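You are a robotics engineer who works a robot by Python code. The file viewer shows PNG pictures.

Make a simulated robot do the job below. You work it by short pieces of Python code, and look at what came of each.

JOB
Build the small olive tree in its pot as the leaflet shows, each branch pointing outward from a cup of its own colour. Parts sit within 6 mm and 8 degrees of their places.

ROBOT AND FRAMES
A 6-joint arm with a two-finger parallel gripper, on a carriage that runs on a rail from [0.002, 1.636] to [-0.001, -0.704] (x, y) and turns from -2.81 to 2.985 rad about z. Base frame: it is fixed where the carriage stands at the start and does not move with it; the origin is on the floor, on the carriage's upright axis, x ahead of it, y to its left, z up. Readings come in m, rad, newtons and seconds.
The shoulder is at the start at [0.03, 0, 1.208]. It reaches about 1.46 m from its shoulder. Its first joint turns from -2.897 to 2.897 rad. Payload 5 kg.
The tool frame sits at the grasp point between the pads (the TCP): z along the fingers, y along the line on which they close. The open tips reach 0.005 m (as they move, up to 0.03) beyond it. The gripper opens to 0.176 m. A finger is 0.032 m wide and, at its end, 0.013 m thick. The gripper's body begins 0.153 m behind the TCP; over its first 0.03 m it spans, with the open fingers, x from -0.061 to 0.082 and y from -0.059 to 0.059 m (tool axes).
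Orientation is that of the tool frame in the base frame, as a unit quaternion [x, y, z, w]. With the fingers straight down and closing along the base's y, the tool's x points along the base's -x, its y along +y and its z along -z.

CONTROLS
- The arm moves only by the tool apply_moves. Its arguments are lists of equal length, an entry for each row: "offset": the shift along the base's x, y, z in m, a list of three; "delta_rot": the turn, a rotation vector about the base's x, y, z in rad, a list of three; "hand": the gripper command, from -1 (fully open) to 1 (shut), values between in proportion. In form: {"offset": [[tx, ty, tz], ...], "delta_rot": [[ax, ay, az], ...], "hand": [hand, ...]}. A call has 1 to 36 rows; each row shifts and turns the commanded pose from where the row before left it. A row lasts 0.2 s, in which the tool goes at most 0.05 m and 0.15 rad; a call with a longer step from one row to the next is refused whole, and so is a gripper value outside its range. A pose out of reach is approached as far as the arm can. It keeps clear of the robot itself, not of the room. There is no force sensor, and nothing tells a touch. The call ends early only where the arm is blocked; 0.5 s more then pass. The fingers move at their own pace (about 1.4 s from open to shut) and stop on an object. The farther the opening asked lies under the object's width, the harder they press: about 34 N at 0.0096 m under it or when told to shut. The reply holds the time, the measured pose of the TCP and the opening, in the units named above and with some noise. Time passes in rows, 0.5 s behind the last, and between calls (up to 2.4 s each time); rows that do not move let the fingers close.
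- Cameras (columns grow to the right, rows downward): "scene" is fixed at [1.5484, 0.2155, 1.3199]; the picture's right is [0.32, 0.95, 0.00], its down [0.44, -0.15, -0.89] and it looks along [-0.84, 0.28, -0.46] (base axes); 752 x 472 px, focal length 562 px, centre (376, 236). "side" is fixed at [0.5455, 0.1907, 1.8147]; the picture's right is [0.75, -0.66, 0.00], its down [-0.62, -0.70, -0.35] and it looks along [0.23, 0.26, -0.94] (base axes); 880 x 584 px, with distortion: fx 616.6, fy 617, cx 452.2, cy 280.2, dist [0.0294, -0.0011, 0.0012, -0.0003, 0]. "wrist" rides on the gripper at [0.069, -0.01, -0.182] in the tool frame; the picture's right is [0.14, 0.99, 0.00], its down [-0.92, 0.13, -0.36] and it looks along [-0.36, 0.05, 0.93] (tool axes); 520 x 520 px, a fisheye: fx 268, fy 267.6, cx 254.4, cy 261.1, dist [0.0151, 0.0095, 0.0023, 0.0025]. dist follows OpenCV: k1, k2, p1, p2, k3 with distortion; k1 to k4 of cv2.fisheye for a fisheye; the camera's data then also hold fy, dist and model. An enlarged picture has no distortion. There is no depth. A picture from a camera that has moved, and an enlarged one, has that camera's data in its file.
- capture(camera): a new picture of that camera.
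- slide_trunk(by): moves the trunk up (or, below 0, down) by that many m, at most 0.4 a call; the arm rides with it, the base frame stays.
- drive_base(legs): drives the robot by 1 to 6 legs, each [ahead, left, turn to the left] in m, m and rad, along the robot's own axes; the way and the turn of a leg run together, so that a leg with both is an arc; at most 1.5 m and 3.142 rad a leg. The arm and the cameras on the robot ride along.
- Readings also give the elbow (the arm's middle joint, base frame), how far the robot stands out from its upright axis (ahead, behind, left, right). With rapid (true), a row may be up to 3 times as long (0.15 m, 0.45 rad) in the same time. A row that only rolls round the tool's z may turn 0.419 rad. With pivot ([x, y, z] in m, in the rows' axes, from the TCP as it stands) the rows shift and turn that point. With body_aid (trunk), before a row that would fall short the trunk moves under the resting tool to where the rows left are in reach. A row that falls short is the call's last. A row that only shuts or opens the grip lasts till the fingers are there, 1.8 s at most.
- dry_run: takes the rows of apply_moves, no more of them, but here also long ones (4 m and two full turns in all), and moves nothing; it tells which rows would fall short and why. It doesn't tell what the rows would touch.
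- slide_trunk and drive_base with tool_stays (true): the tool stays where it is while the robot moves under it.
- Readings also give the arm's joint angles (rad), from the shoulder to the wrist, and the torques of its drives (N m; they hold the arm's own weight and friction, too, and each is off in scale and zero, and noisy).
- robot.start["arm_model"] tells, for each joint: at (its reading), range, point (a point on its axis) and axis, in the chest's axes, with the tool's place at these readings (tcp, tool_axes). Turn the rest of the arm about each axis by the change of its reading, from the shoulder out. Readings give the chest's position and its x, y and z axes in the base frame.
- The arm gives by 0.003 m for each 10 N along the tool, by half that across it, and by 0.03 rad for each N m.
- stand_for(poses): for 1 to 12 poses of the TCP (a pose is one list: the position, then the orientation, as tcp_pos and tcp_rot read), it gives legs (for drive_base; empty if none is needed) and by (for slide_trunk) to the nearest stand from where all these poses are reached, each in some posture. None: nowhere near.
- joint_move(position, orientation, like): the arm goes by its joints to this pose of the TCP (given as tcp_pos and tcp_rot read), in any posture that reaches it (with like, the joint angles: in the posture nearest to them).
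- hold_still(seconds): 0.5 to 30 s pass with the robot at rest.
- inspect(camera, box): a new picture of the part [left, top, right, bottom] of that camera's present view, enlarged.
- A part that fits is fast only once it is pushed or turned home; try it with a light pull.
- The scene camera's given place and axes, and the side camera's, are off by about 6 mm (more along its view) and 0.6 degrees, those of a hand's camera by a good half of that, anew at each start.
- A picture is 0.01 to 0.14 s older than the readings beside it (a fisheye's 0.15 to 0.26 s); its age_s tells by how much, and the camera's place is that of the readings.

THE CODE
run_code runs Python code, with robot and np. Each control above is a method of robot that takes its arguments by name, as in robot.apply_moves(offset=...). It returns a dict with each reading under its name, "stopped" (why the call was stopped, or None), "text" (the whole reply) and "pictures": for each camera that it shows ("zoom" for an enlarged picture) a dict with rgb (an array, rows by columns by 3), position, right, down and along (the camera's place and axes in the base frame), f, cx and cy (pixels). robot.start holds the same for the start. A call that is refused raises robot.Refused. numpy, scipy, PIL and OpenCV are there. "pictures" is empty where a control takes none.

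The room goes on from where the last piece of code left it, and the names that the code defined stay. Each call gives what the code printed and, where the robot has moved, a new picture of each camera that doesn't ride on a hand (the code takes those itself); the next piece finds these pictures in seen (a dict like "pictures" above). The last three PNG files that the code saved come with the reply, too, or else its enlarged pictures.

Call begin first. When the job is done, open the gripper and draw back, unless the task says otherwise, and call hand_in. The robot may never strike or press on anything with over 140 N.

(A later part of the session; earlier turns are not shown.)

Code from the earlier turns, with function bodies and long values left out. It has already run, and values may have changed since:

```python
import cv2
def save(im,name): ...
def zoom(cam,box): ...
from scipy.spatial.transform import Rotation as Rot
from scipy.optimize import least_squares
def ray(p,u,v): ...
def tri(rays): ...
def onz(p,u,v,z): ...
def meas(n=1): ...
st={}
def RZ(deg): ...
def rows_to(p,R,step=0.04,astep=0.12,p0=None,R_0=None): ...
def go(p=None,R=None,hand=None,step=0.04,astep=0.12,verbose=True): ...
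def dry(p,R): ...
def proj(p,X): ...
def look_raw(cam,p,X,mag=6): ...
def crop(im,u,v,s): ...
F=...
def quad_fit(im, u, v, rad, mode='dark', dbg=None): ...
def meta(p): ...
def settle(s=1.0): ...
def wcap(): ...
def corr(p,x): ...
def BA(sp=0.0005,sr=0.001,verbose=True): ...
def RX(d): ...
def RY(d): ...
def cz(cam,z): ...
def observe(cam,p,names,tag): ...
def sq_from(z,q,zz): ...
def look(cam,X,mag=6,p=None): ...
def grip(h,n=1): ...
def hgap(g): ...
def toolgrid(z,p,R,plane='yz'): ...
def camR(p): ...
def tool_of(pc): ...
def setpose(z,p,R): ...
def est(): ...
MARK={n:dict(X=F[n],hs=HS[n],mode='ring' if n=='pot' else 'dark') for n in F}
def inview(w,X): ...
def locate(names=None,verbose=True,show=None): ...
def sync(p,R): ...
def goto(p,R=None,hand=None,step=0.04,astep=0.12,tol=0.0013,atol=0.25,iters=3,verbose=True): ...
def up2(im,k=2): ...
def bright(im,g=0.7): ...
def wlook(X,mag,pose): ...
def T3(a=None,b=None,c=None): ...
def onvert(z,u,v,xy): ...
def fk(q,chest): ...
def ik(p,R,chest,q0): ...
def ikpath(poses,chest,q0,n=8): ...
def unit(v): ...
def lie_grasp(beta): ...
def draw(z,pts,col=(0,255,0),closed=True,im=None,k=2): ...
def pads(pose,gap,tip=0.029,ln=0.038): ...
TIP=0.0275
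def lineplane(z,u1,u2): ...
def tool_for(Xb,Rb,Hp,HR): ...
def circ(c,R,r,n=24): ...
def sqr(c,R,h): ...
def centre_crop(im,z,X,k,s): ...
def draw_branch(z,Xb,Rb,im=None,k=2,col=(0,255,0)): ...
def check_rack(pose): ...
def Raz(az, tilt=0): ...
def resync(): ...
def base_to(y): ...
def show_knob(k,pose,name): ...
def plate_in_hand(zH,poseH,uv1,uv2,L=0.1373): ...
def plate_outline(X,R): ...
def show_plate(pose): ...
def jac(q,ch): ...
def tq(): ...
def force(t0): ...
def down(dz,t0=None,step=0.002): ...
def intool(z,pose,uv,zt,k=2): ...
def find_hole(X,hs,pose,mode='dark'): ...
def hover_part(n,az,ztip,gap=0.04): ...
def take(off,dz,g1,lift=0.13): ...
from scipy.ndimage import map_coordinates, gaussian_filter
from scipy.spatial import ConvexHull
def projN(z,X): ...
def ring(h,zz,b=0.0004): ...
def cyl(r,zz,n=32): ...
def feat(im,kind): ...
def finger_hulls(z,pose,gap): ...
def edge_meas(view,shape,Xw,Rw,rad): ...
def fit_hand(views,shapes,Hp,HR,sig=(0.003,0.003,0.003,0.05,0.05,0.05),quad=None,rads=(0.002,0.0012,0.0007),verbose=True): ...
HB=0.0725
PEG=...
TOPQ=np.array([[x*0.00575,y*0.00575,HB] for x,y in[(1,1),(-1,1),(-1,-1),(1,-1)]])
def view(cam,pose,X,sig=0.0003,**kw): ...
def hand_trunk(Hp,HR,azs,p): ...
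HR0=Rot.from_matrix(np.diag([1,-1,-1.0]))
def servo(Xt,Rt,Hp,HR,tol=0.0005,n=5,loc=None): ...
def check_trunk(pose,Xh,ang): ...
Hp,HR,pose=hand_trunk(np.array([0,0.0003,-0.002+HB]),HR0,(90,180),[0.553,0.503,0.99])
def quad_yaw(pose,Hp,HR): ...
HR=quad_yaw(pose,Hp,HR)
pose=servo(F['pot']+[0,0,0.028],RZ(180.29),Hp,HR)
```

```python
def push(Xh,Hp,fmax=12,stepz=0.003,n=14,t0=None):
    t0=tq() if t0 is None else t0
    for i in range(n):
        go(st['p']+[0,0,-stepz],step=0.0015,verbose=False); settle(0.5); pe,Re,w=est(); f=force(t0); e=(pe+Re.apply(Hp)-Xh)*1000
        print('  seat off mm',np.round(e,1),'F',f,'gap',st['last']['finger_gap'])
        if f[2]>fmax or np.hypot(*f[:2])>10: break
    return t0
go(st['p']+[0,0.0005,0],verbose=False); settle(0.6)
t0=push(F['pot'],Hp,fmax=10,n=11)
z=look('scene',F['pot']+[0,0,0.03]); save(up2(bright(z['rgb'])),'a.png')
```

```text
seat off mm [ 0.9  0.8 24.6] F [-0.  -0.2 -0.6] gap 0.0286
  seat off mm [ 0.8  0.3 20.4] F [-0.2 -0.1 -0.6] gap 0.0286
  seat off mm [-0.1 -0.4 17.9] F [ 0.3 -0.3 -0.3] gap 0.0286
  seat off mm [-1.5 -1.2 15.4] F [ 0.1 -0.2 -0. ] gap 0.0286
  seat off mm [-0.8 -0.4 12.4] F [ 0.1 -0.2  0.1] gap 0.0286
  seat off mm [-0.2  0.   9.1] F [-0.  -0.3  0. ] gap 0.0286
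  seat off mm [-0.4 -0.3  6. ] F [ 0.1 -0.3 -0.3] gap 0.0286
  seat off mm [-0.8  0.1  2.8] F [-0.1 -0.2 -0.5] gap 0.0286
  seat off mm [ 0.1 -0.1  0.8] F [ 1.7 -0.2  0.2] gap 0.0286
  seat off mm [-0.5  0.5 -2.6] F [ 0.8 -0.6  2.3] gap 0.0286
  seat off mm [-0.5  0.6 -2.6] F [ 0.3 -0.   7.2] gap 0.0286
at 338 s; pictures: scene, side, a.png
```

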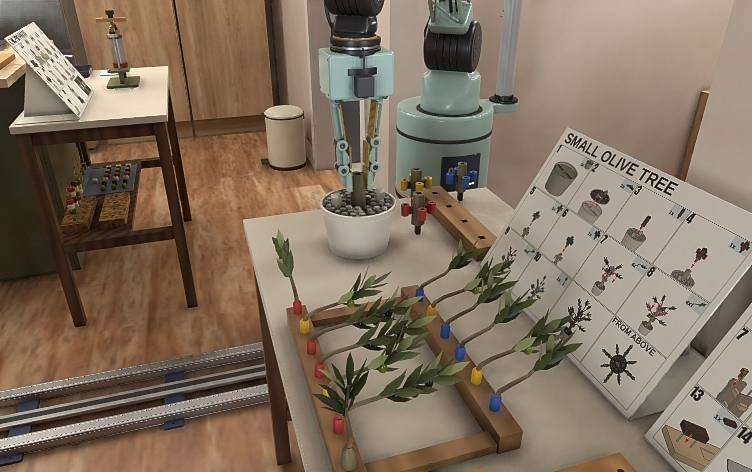

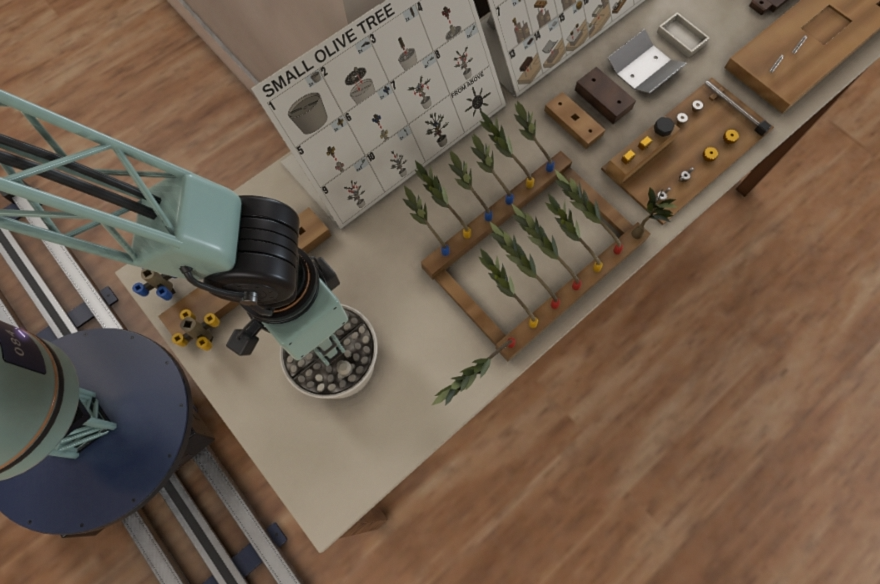

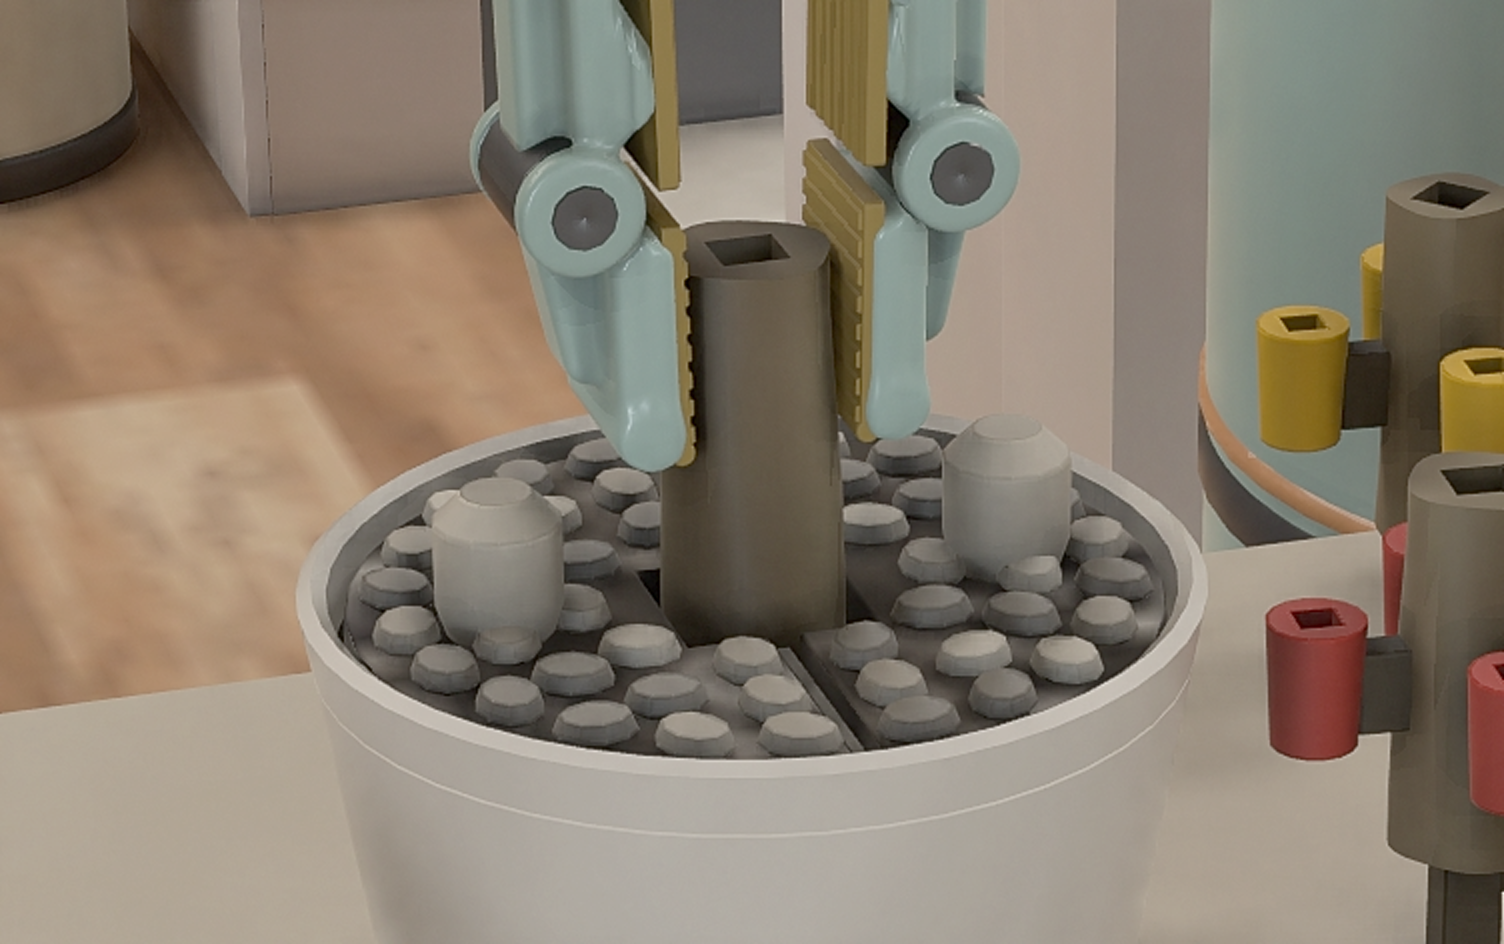

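```python
def top_z(pose):
    Xt=pose[0]+pose[1].apply(Hp+HR.apply([0,0,HB])); z=look('scene',Xt); u,v=proj(z,Xt)
    o=quad_fit(z['rgb'],u,v,0.0045*z['f']/((Xt-z['position'])@z['along']))
    return None if o is None else onvert(z,o['c'][0]+0.5,o['c'][1]+0.5,Xt)
for i in range(3): down(0.002,t0); print(top_z(est()[:2]))
for i in range(7): down(-0.002,t0); print(top_z(est()[:2]))
z=look('scene',F['pot']+[0,0,-0.02],5); save(up2(bright(z['rgb'])),'a.png')
```

```text
z 0.9182 lag mm [-0.5  0.7  4.4] tq [  2.37 -42.45  -2.9   -6.24   0.15  -0.06  -0.56] F [-0.3  0.1 12.2] gap 0.0286
[0.5531 0.5031 0.9207]
z 0.9182 lag mm [-0.5  0.7  6.4] tq [  2.43 -39.41  -2.8   -4.74   0.07  -0.24  -0.56] F [-0.5  0.6 17.1] gap 0.0286
[0.5531 0.5031 0.9207]
z 0.9187 lag mm [-0.6  0.9  8.8] tq [  0.68 -36.32  -2.72  -3.15   0.76  -0.12  -0.51] F [-2.2 -2.  21.5] gap 0.0286
None
z 0.9184 lag mm [0.  0.8 6.5] tq [  1.33 -39.43  -2.63  -6.57   0.5   -1.03  -0.55] F [-3.6  0.7 17.2] gap 0.0286
[0.5536 0.503  0.9207]
z 0.9182 lag mm [-0.5  0.8  4.3] tq [  2.02 -42.3   -2.79  -6.56   0.    -0.18  -0.52] F [-0.5  0.5 12.3] gap 0.0286
[0.553  0.5032 0.9205]
z 0.9188 lag mm [-0.   0.1  2.9] tq [  0.87 -45.4   -2.56  -8.39   0.87  -0.24  -0.55] F [-2.7 -1.8  7.5] gap 0.0286
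None
z 0.9195 lag mm [ 0.4 -0.1  1.7] tq [  1.02 -48.43  -2.56 -10.44   0.4   -0.48  -0.54] F [-2.4 -0.3  3. ] gap 0.0286
None
z 0.9207 lag mm [0.6 0.7 0.8] tq [  2.05 -51.13  -2.89 -10.46   0.34  -0.11  -0.55] F [-1.  -0.4 -0.6] gap 0.0286
None
z 0.9213 lag mm [-0.5  0.5 -0.5] tq [  2.32 -50.52  -2.69 -10.21   0.15   0.07  -0.53] F [-0.1 -0.1 -0.2] gap 0.0286
[0.5532 0.5035 0.9232]
z 0.9241 lag mm [-0.9  1.5  0.2] tq [  2.29 -50.56  -3.06 -10.05   0.14   0.06  -0.55] F [-0.1 -0.1 -0. ] gap 0.0286
None
at 348 s; pictures: scene, side, a.png
```

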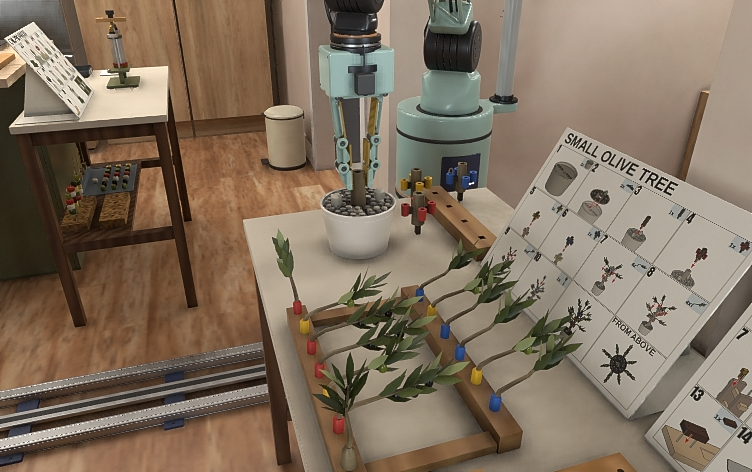

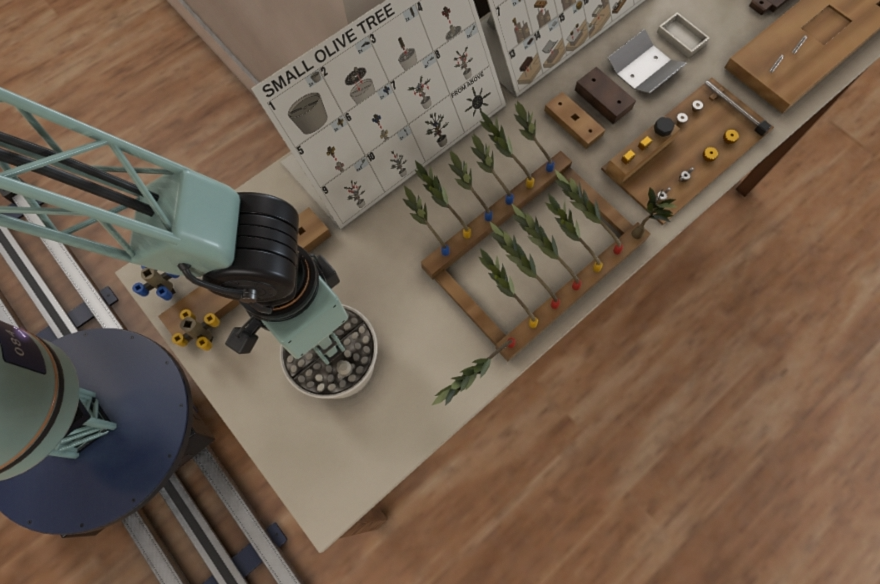

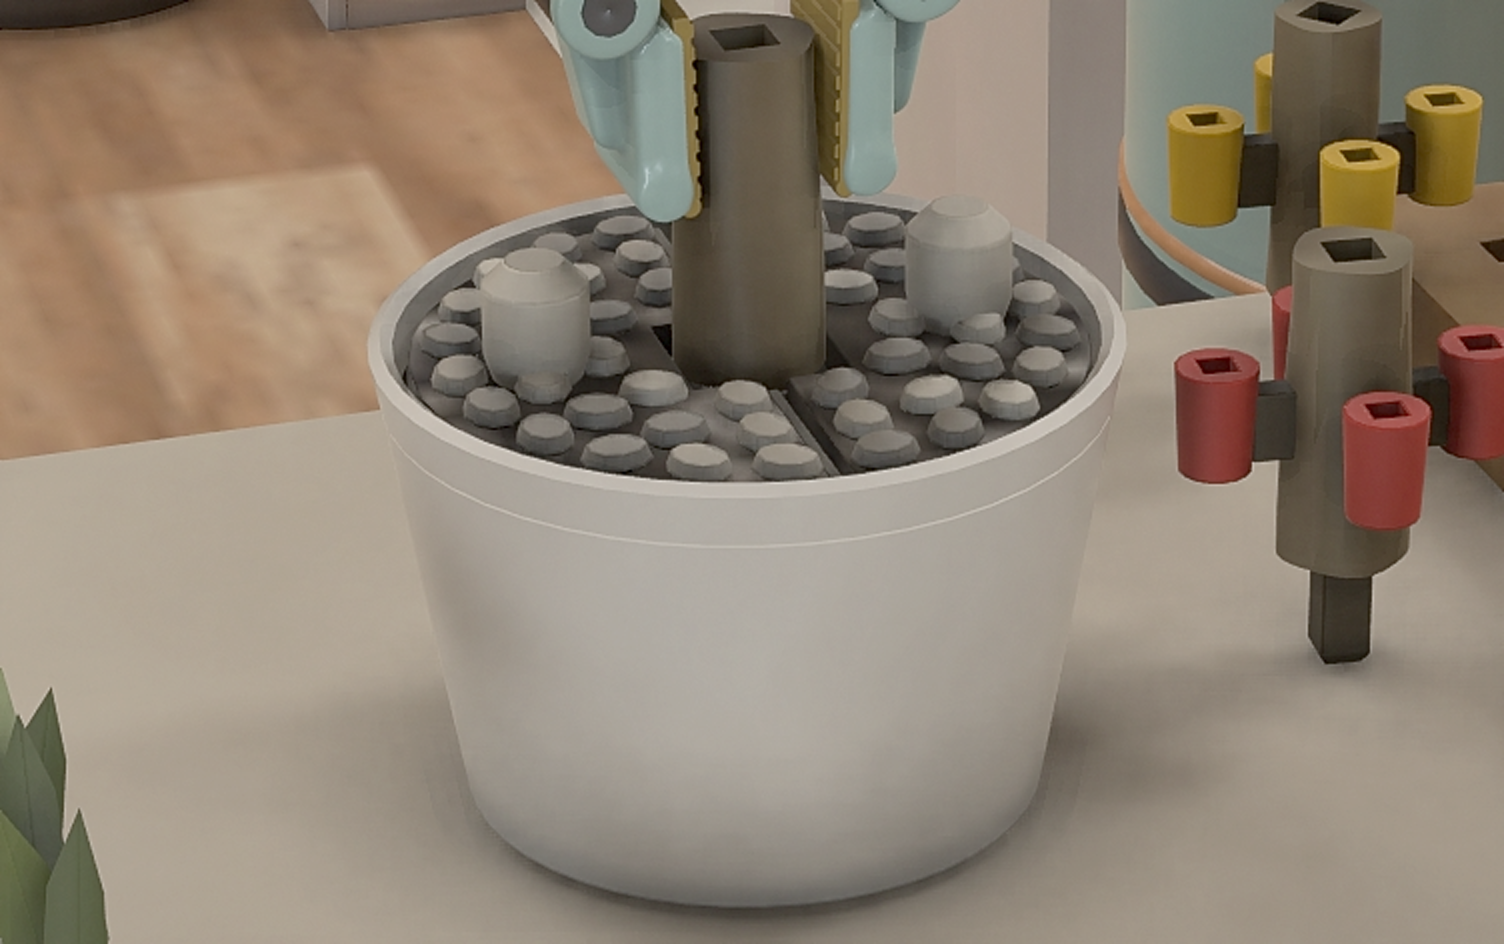

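```python
for i in range(5):
    down(0.002,t0)
    if force(t0)[2]>8: break
down(-0.002,t0); grip(hgap(0.042)); settle(0.5); print(force(t0))
go(st['p']+[0,0,0.045],step=0.01); settle(1); pose=locate()
HB=0.070
PEG['V']=np.array(ring(0.0055,0.0)+ring(0.0055,-0.025)+ring(0.0041,-0.0265)); TOPQ[:,2]=HB; PEG['use']=lambda P:P[2]<-0.009
T1=F['pot']+[0,0,HB]; o,z=find_hole(T1,0.00575,pose); print(o['X'],o['L'],o['ang']); T1[:2]=o['X']; A1=o['ang']
MARK.pop('pot'); MARK['t1']=dict(X=T1,hs=0.00575,mode='dark')
go(st['p']+[0,0,0.02])
pose,off=hover_part('red',173.74,0.837,0.040)
```

```text
z 0.9223 lag mm [-0.1 -0.3  0.4] tq [  2.42 -50.81  -2.9  -10.12   0.2    0.13  -0.58] F [-0.  -0.3 -0.5] gap 0.0286
z 0.9191 lag mm [-0.2  0.9 -0.7] tq [  2.33 -50.61  -2.88 -10.28   0.12   0.15  -0.56] F [ 0.1 -0.2 -0.5] gap 0.0286
z 0.9187 lag mm [-0.4  0.7  0.8] tq [  2.37 -48.65  -2.88  -9.31   0.17   0.2   -0.58] F [ 0.1 -0.4  2.3] gap 0.0286
z 0.9186 lag mm [-0.5  0.7  2.8] tq [  2.24 -45.91  -2.77  -8.12   0.12  -0.05  -0.51] F [-0.4  0.1  6.8] gap 0.0286
z 0.9186 lag mm [-0.5  0.7  4.7] tq [  2.37 -41.38  -2.66  -6.15   0.02  -0.27  -0.5 ] F [-0.6  0.8 13.8] gap 0.0286
z 0.9186 lag mm [-0.5  0.7  2.7] tq [  2.38 -44.39  -2.71  -7.28   0.    -0.19  -0.55] F [-0.4  0.7  9.5] gap 0.0286
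[-0.  -0.1  0.2]
at [0.5545, 0.5015, 0.9599] err mm [ 0.6 -0.9 -1. ] rot err deg [-0.27 -0.2   0.48] gap 0.0424 q [0.696, 0.476, 0.0, 1.946, -0.002, 0.719, -0.702]
 located [0.5541 0.5022 0.9602] vs cmd mm [ 0.25 -0.15 -0.71] deg [-0.16 -0.09  0.37] | shift [ 0.  -0.1 -0.  -0.7 -0.4 -1.1] ['red', 'yel', 'b1', 'b2', 'b3'] maxres 0.24
[0.5538 0.5026] 0.011530174053361982 0.440983868990841
at [0.5551, 0.5027, 0.9795] err mm [ 1.2  0.3 -1.4] rot err deg [-0.27 -0.08  0.48] gap 0.0424 q [0.695, 0.456, 0.0, 1.927, -0.003, 0.757, -0.7]
at [0.5433, 0.64, 0.98] err mm [ 2.2  0.8 -0.9] rot err deg [-0.91  0.16  0.53] gap 0.0405 q [0.518, 0.349, 0.0, 2.128, -0.026, 0.658, -0.394]
goto [0.5411 0.6389 0.8965] err mm [0.3 0.1 0.5] deg [ 0.16 -0.1  -0.09] n 3 gap 0.0405 q [0.534, 0.461, 0.0, 2.185, 0.007, 0.497, -0.429]
 located [0.5411 0.6387 0.8974] vs cmd mm [ 0.03 -0.29  0.94] deg [ 0.22 -0.01 -0.08] | shift [-0.3 -0.4  0.5  1.1  1.6  0.3] ['red', 'yel', 'b1', 't1'] maxres 0.38
hole [0.5411 0.6392] 0.011525983461178252 -6.243680126580213 in tool mm [ 0.0756  0.4238 40.4448] res 0.10564034075465323
at 366 s; pictures: scene, side, a.png
```

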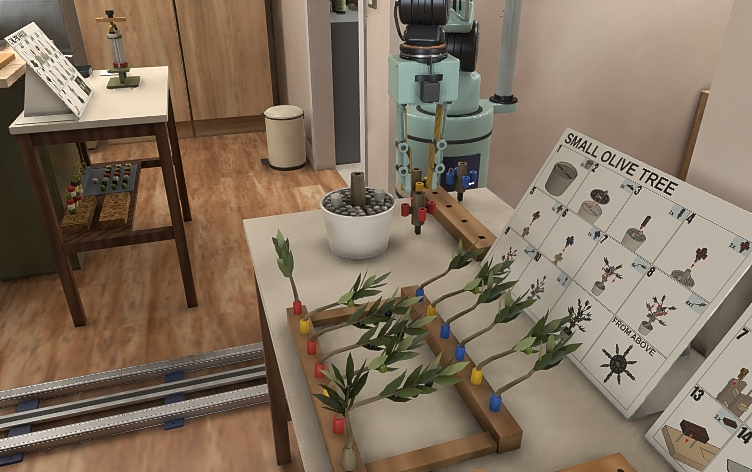

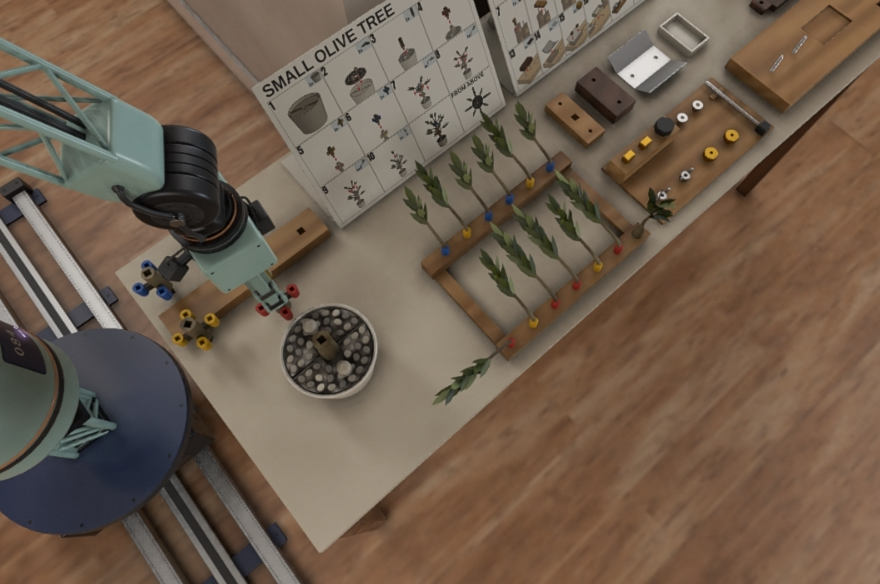

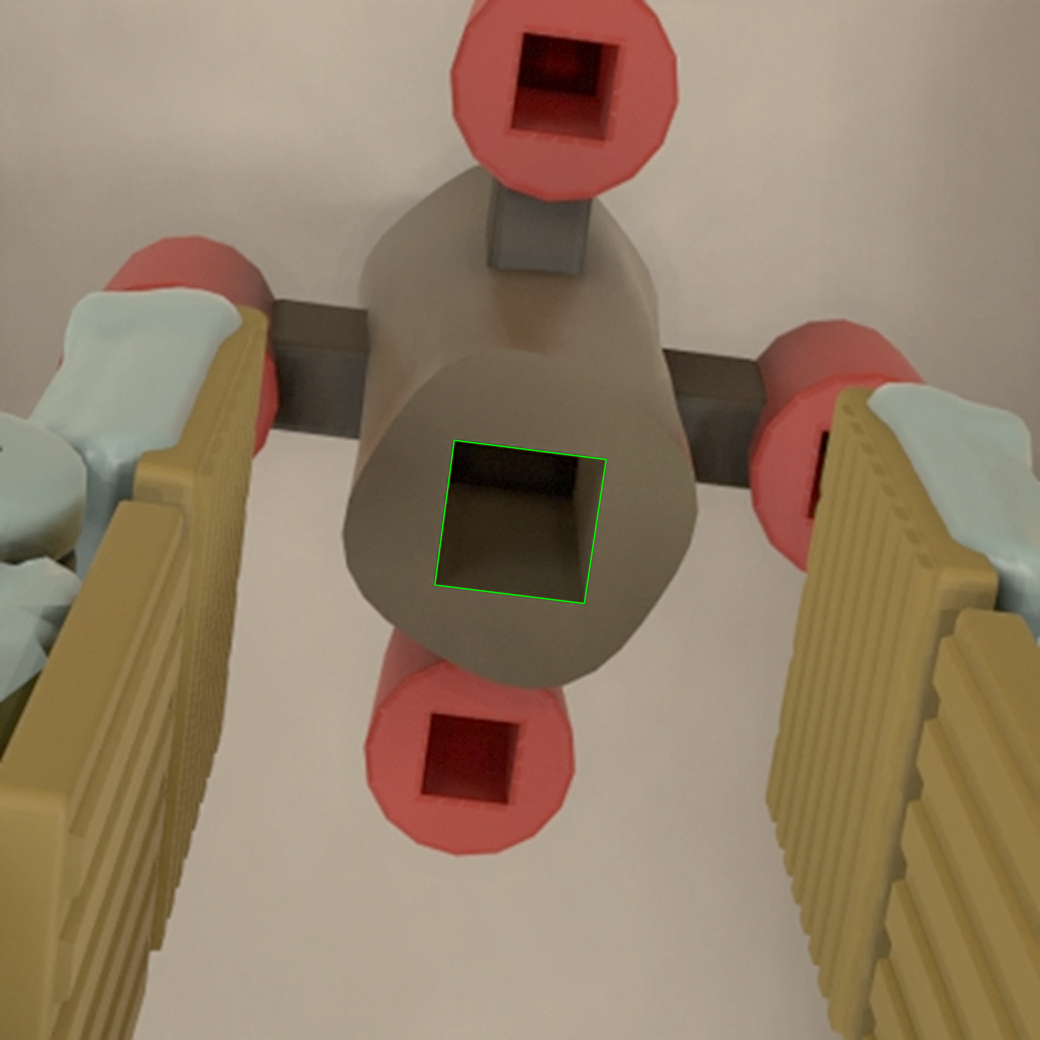

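```python
for az in (173.74,-6.26):
    X=F['red']+RZ(az).apply([0.029,0,-0.024]); o,z=find_hole(X,0.00375,pose); print('cup',o['X']-X[:2],o['L'],o['ang'])
take(off,0.0335,0.031,lift=0.16); MARK.pop('red')
Hp,HR,pose=hand_trunk(np.array([0,0.0003,0.0068+HB]),HR0,(90,180),[0.553,0.503,1.06]); print(Hp); HR=quad_yaw(pose,Hp,HR)
sync(*pose)
pose=servo(T1+[0,0,0.030],RZ(180+A1),Hp,HR); check_trunk(pose,T1,A1)
```

```text
cup [0. 0.] 0.007679978035587105 -6.174688697297381
cup [0.     0.0001] 0.007665778463849673 -6.369312814753702
at [0.5405, 0.639, 0.8633] err mm [-0.5 -0.1  0.3] rot err deg [-0.36 -0.21 -0.04] gap 0.0405 q [0.531, 0.506, 0.0, 2.208, -0.009, 0.419, -0.41]
gap 0.0265 [-0.  -0.  -0.1] [0.541  0.6385 0.8638]
at [0.5421, 0.6399, 1.0236] err mm [1.1 0.8 0.6] rot err deg [-0.48 -0.32 -0.05] gap 0.0265 q [0.529, 0.298, 0.0, 2.087, -0.005, 0.747, -0.414]
gap 0.0265
 located [0.5515 0.502  1.0606] vs cmd mm [-1.55 -1.04  0.59] deg [-0.29  0.03  0.29] | shift [-2.1 -1.1 -0.2 -0.9  1.2 -0.1] ['yel', 'b1', 'b2', 'b3'] maxres 0.19
 located [0.5527 0.5019 1.0602] vs cmd mm [-0.29 -1.05  0.17] deg [-0.02 -0.1  -0.22] | shift [-0.3 -0.8 -0.1 -0.5  0.3 -0.3] ['yel', 'b1', 'b2', 'b3'] maxres 0.11
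fit d mm [ 0.96 -0.6   0.21] deg [-0.62 -0.31  1.51] sd [0.2  0.19 0.22] [0.16 0.18 0.28] view shifts [[0.0, -0.2, 0.1], [-0.1, -0.1, -0.1], [-0.0, 0.0, -0.0]] n [72, 72, 0] med res mm 0.088
[0.001  0.0009 0.0766]
yaw by quad -1.49 size 0.011492484468630085
  servo err mm [-0.41 -1.12  0.27] deg [-0.16  0.01  0.42]
  servo err mm [-0.41  0.62 -0.33] deg [-0.17 -0.12 -0.12]
  servo err mm [ 0.76  0.17 -0.51] deg [-0.15 -0.05 -0.11]
  servo err mm [-0.14 -0.1   0.69] deg [ 0.32 -0.19 -0.07]
  servo err mm [0.17 0.52 0.4 ] deg [-0.07  0.4  -0.1 ]
fit d mm [-0.06  0.13 -0.14] deg [-0.   -0.    0.07] sd [0.28 0.22 0.23] [0.11 0.11 0.11] view shifts [[0.1, -0.1, -0.1], [0.0, 0.0, 0.0]] n [70, 0] med res mm 0.075
scene-fit offset mm [ 0.2885  0.253  30.1176]
at 390 s; pictures: scene, side, a.png, b.png
```

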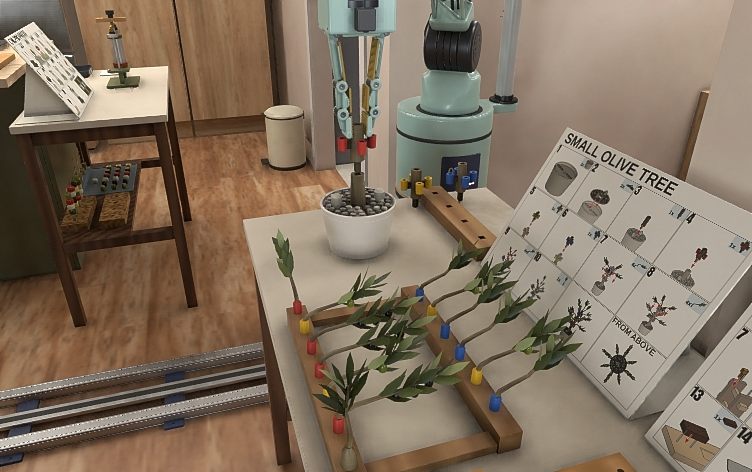

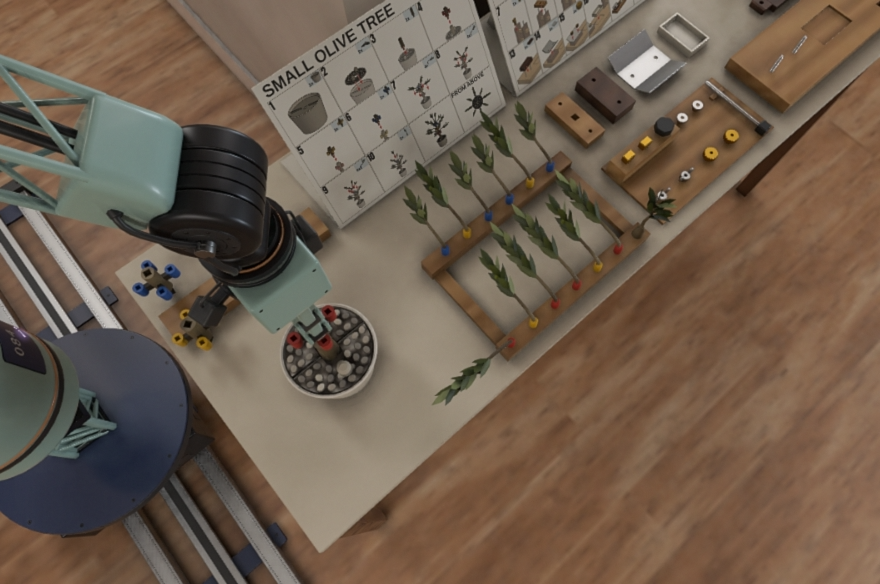

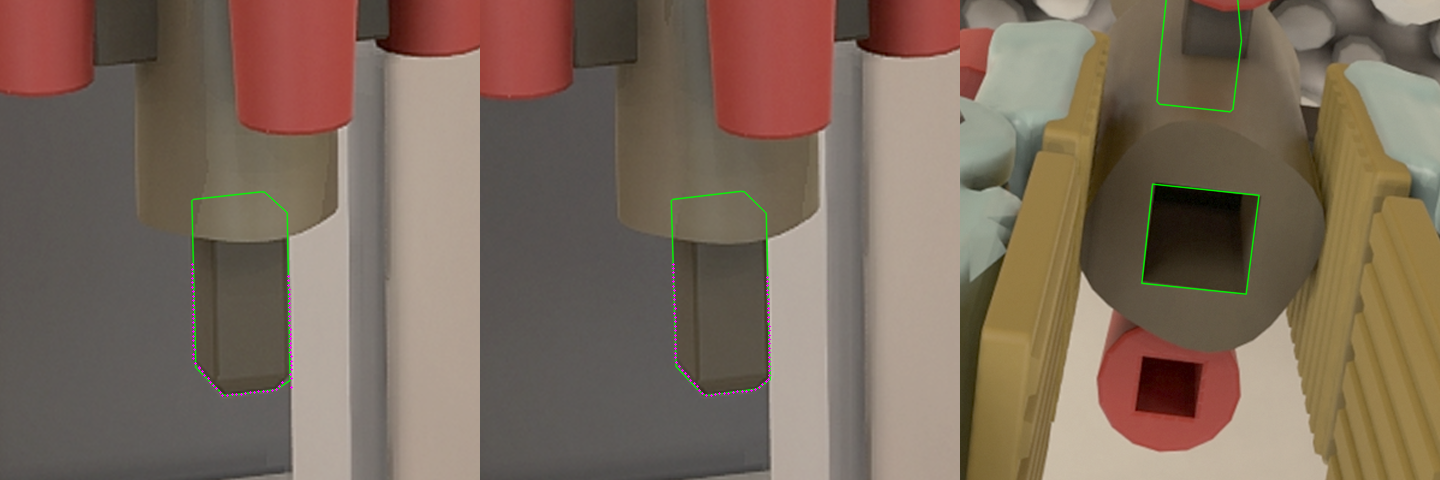

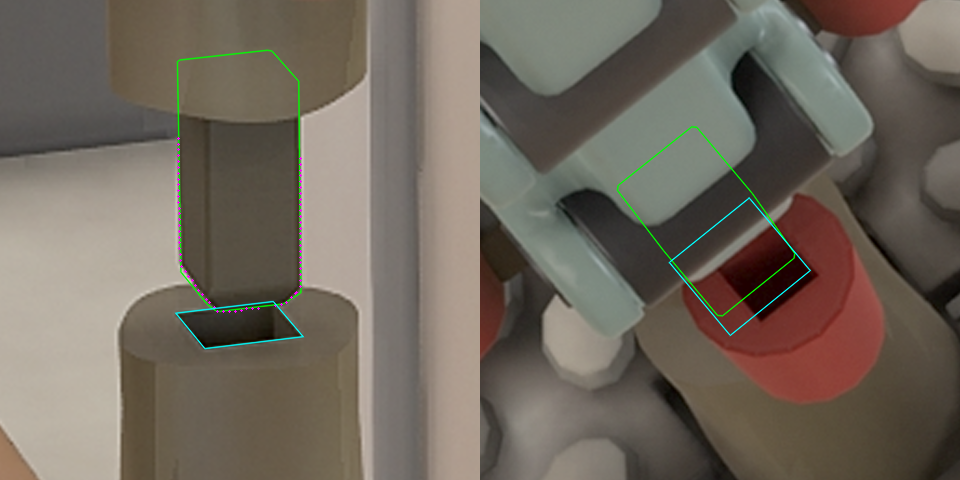

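```python
go(st['p']+[-0.0002,-0.0003,0],verbose=False); settle(0.6)
t0=push(T1,Hp,fmax=12,n=13)
z=look('scene',T1+[0,0,0.02]); save(up2(bright(z['rgb'])),'a.png')
```

```text
seat off mm [-1.2  0.9 26.3] F [-0.1 -0.1  0.1] gap 0.0265
  seat off mm [-0.3  0.1 23.9] F [-0.1  0.1  0.1] gap 0.0265
  seat off mm [-0.3  0.3 20.5] F [ 0.3 -0.  -0. ] gap 0.0265
  seat off mm [-0.1  0.3 18.4] F [-0.  -0.   0.1] gap 0.0265
  seat off mm [-0.   0.8 15.1] F [-0.  0. -0.] gap 0.0265
  seat off mm [ 0.4  0.2 12.1] F [ 0.  -0.1 -0. ] gap 0.0265
  seat off mm [-0.2 -0.2  9.1] F [ 0.2 -0.3 -0.7] gap 0.0265
  seat off mm [-0.5 -0.5  6.2] F [ 0.2  0.  -0.6] gap 0.0265
  seat off mm [-0.4 -0.4  2.5] F [ 0.2 -0.2 -0.4] gap 0.0265
  seat off mm [0.4 0.5 0.3] F [ 0.3 -0.1 -0.9] gap 0.0265
  seat off mm [ 0.6  0.6 -0.1] F [-0.1  0.2  7.1] gap 0.0265
  seat off mm [ 0.6  0.5 -0.1] F [-0.6  0.7 14. ] gap 0.0265
at 406 s; pictures: scene, side, a.png
```

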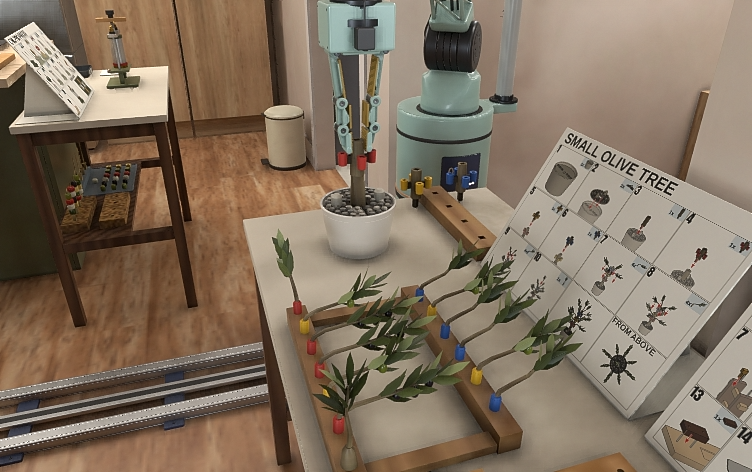

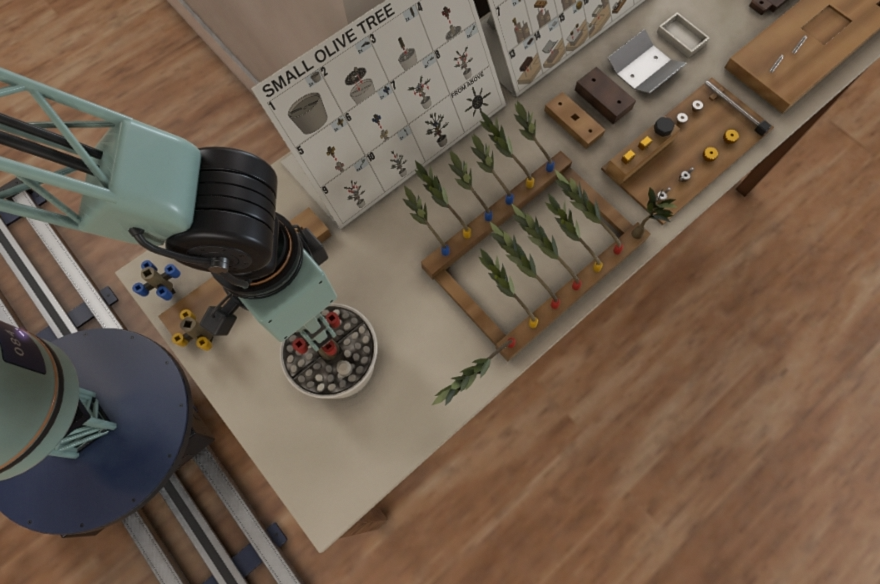

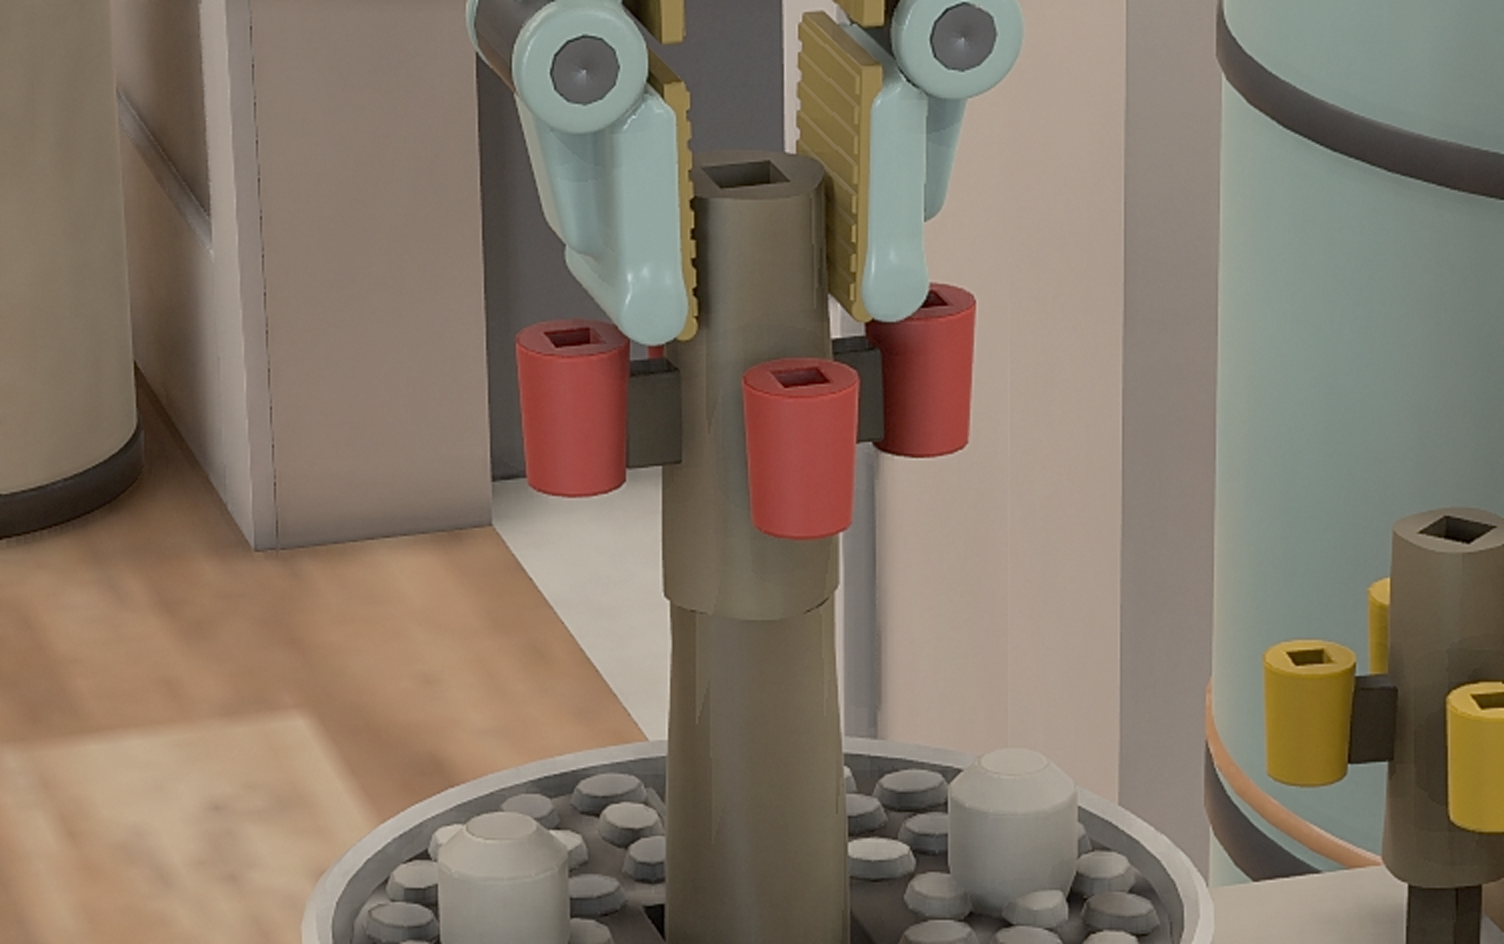

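```python
down(0.003,t0); down(0.003,t0); down(-0.010,t0); down(-0.003,t0); down(-0.002,t0)
z=look('scene',T1+[0,0,0.0]); save(bright(z['rgb']),'b.png')
def reseat_release(t0,gap=0.042,up=0.045):
    for i in range(6):
        if force(t0)[2]>6: break
        down(0.002,t0)
    down(-0.002,t0); grip(hgap(gap)); settle(0.5); print('after release',force(t0))
    go(st['p']+[0,0,up],step=0.01,verbose=False); settle(1)
reseat_release(t0); MARK.pop('t1'); pose=locate()
T2=T1+[0,0,HB]; o,z=find_hole(T2,0.00575,pose); print(o['X'],o['L'],o['ang']); T2[:2]=o['X']; A2=o['ang']
save(up2(bright(z['rgb'])),'a.png')
```

```text
z 0.9972 lag mm [0.7 0.3 8.8] tq [  2.33 -33.98  -2.62  -5.03   0.12  -0.38  -0.53] F [-1.1  0.9 20.9] gap 0.0265
z 0.9963 lag mm [ 0.4 -0.8 10.9] tq [  2.47 -31.25  -2.69  -3.17   0.1   -0.42  -0.52] F [-1.1  1.1 25.4] gap 0.0265
z 0.9964 lag mm [-0.1  0.6  1. ] tq [  2.35 -45.86  -3.01 -10.64   0.1    0.41  -0.5 ] F [ 0.8 -0.6  2.6] gap 0.0265
z 0.9974 lag mm [-0.1  0.6 -1. ] tq [  2.43 -47.58  -2.54 -11.9    0.1    0.11  -0.54] F [ 0.1 -0.1  0.3] gap 0.0265
z 0.9999 lag mm [-0.3  0.4 -0.5] tq [  2.25 -47.64  -2.79 -12.14   0.1    0.05  -0.55] F [-0.1 -0.   0.1] gap 0.0265
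z 0.9982 lag mm [-0.4 -0.  -0.2] tq [  2.46 -47.62  -3.12 -12.34   0.08   0.21  -0.51] F [ 0.3 -0.2 -0.4] gap 0.0265
z 0.9972 lag mm [0.6 0.7 0.8] tq [  2.34 -47.66  -2.68 -12.02   0.17   0.13  -0.55] F [-0.  -0.3  0.1] gap 0.0265
z 0.9972 lag mm [0.7 0.7 2.8] tq [  2.43 -43.    -2.78  -9.62   0.13   0.02  -0.56] F [-0.2  0.1  7.1] gap 0.0265
z 0.9972 lag mm [0.7 0.6 0.8] tq [  2.36 -46.12  -2.74 -10.97   0.09   0.07  -0.54] F [ 0.  -0.   2.7] gap 0.0265
after release [0.1 0.  1.2]
 located [0.5543 0.5039 1.0416] vs cmd mm [-0.5   1.25  0.18] deg [-0.2   0.13  0.12] | shift [ 0.4 -0.4  0.4  0.3 -0.8  0.4] ['yel', 'b1', 'b2', 'b3'] maxres 0.19
[0.554  0.5028] 0.011545165213522599 0.39849453745353614
at 420 s; pictures: scene, side, b.png, a.png
```

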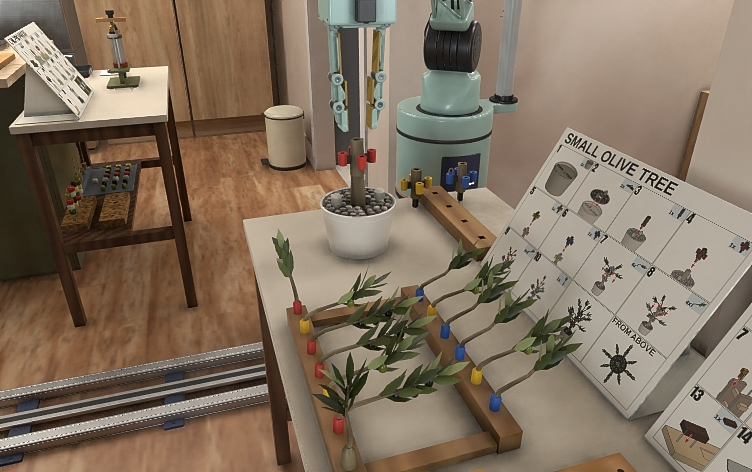

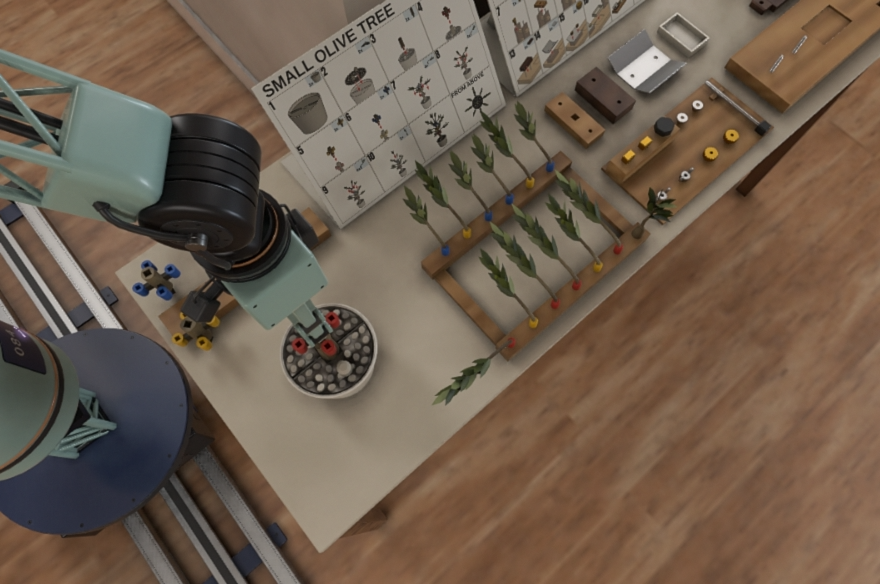

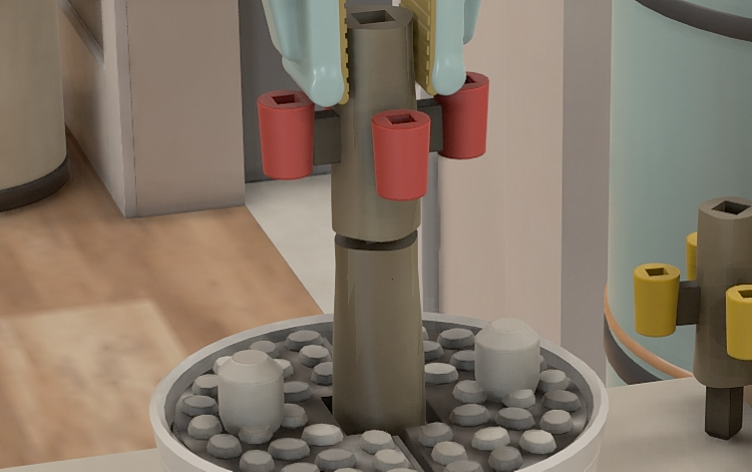

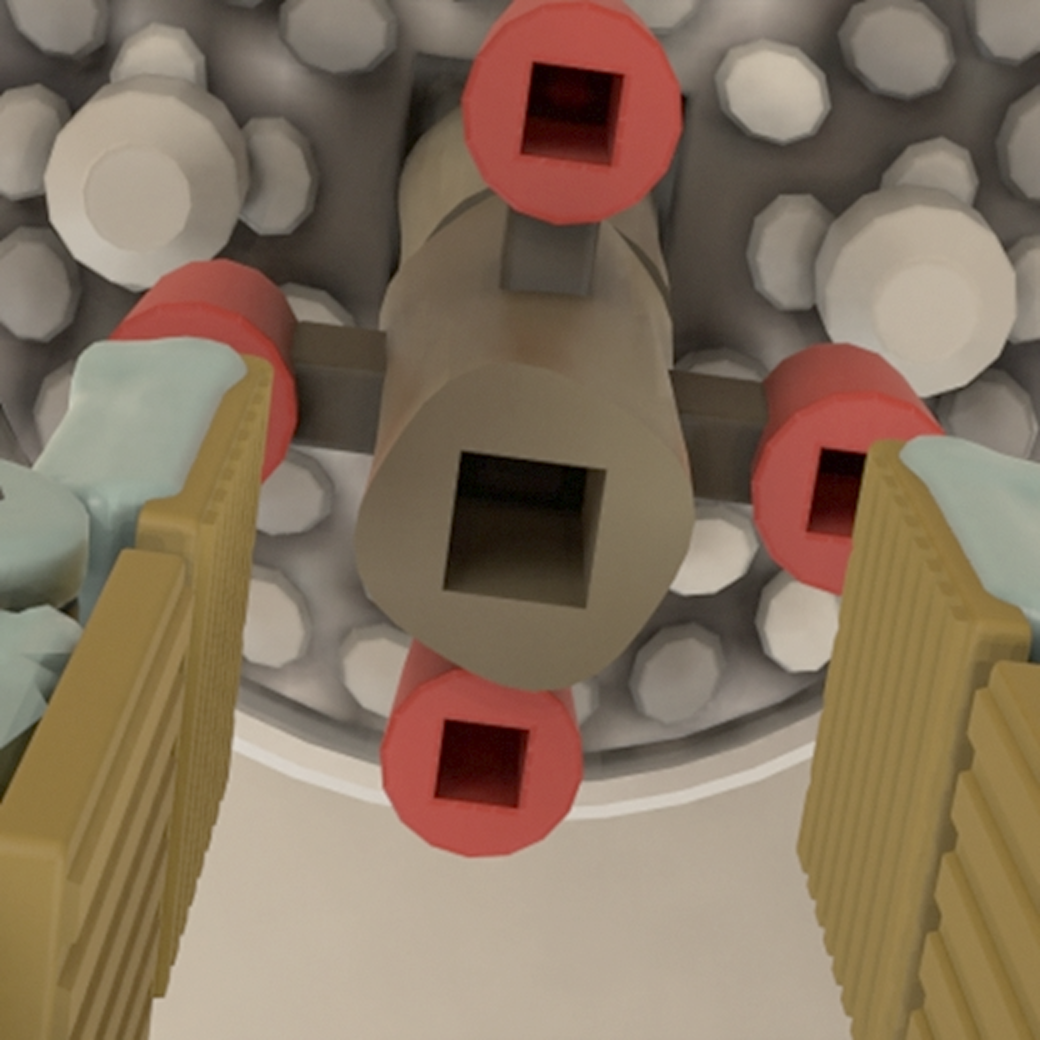

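```python
MARK['t2']=dict(X=T2,hs=0.00575,mode='dark')
go([0.52,0.60,1.06],Raz(150)); base_to(1.15)
ikpath([([0.41,0.686,0.95],Raz(129.27)),([0.41,0.686,0.86],Raz(129.27)),([0.408,0.80,0.86],Raz(174)),([0.553,0.503,1.2],Raz(90))],st['last']['chest position'],st['last']['joint angles'])
go([0.41,0.686,1.0],Raz(129.27))
pose,off=hover_part('yel',129.27,0.837,0.038)
```

```text
at [0.5205, 0.5996, 1.0601] err mm [ 0.5 -0.4  0.1] rot err deg [-0.69  0.07  0.2 ] gap 0.0419 q [0.599, 0.267, 0.0, 2.039, -0.014, 0.829, -0.07]
base [0.0019, 1.1458, -0.001] None [0.5212, 0.5985, 1.061]
[0.88 0.39 0.   2.14 0.   0.61 0.  ] margin 0.43 minq6 0.61 err 0.0000
[0.88 0.52 0.   2.19 0.   0.43 0.  ] margin 0.37 minq6 0.43 err 0.0000
[ 0.75  0.45  0.    2.37  0.    0.32 -0.64] margin 0.19 minq6 0.32 err 0.0000
[0.89 0.52 0.   1.29 0.   1.33 0.68] margin 0.30 minq6 0.46 err 0.0000
at [0.4112, 0.6888, 1.0006] err mm [1.2 2.8 0.6] rot err deg [-0.76 -0.53 -0.09] gap 0.0419 q [0.88, 0.326, 0.0, 2.108, 0.0, 0.693, 0.005]
at [0.4104, 0.687, 0.9989] err mm [ 0.6  1.3 -1.1] rot err deg [ 0.05 -0.15  0.06] gap 0.0381 q [0.883, 0.333, 0.0, 2.096, 0.003, 0.714, 0.0]
goto [0.4095 0.6855 0.8964] err mm [ 0.3 -0.8 -0.2] deg [ 0.09 -0.12  0.05] n 2 gap 0.0381 q [0.885, 0.468, 0.0, 2.173, 0.005, 0.501, -0.005]
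 located [0.4101 0.6848 0.8962] vs cmd mm [ 0.58 -0.73 -0.24] deg [ 0.1  -0.12  0.02] | shift [ 0.3  0.1 -0.1  0.1  0.  -0.5] ['blue', 'b1', 'b2', 'b3'] maxres 0.19
hole [0.4098 0.6859] 0.011458775117921621 37.26592792174939 in tool mm [ 1.0057  0.3383 39.2592] res 1.2603318036168016
at 433 s; pictures: scene, side, a.png
```

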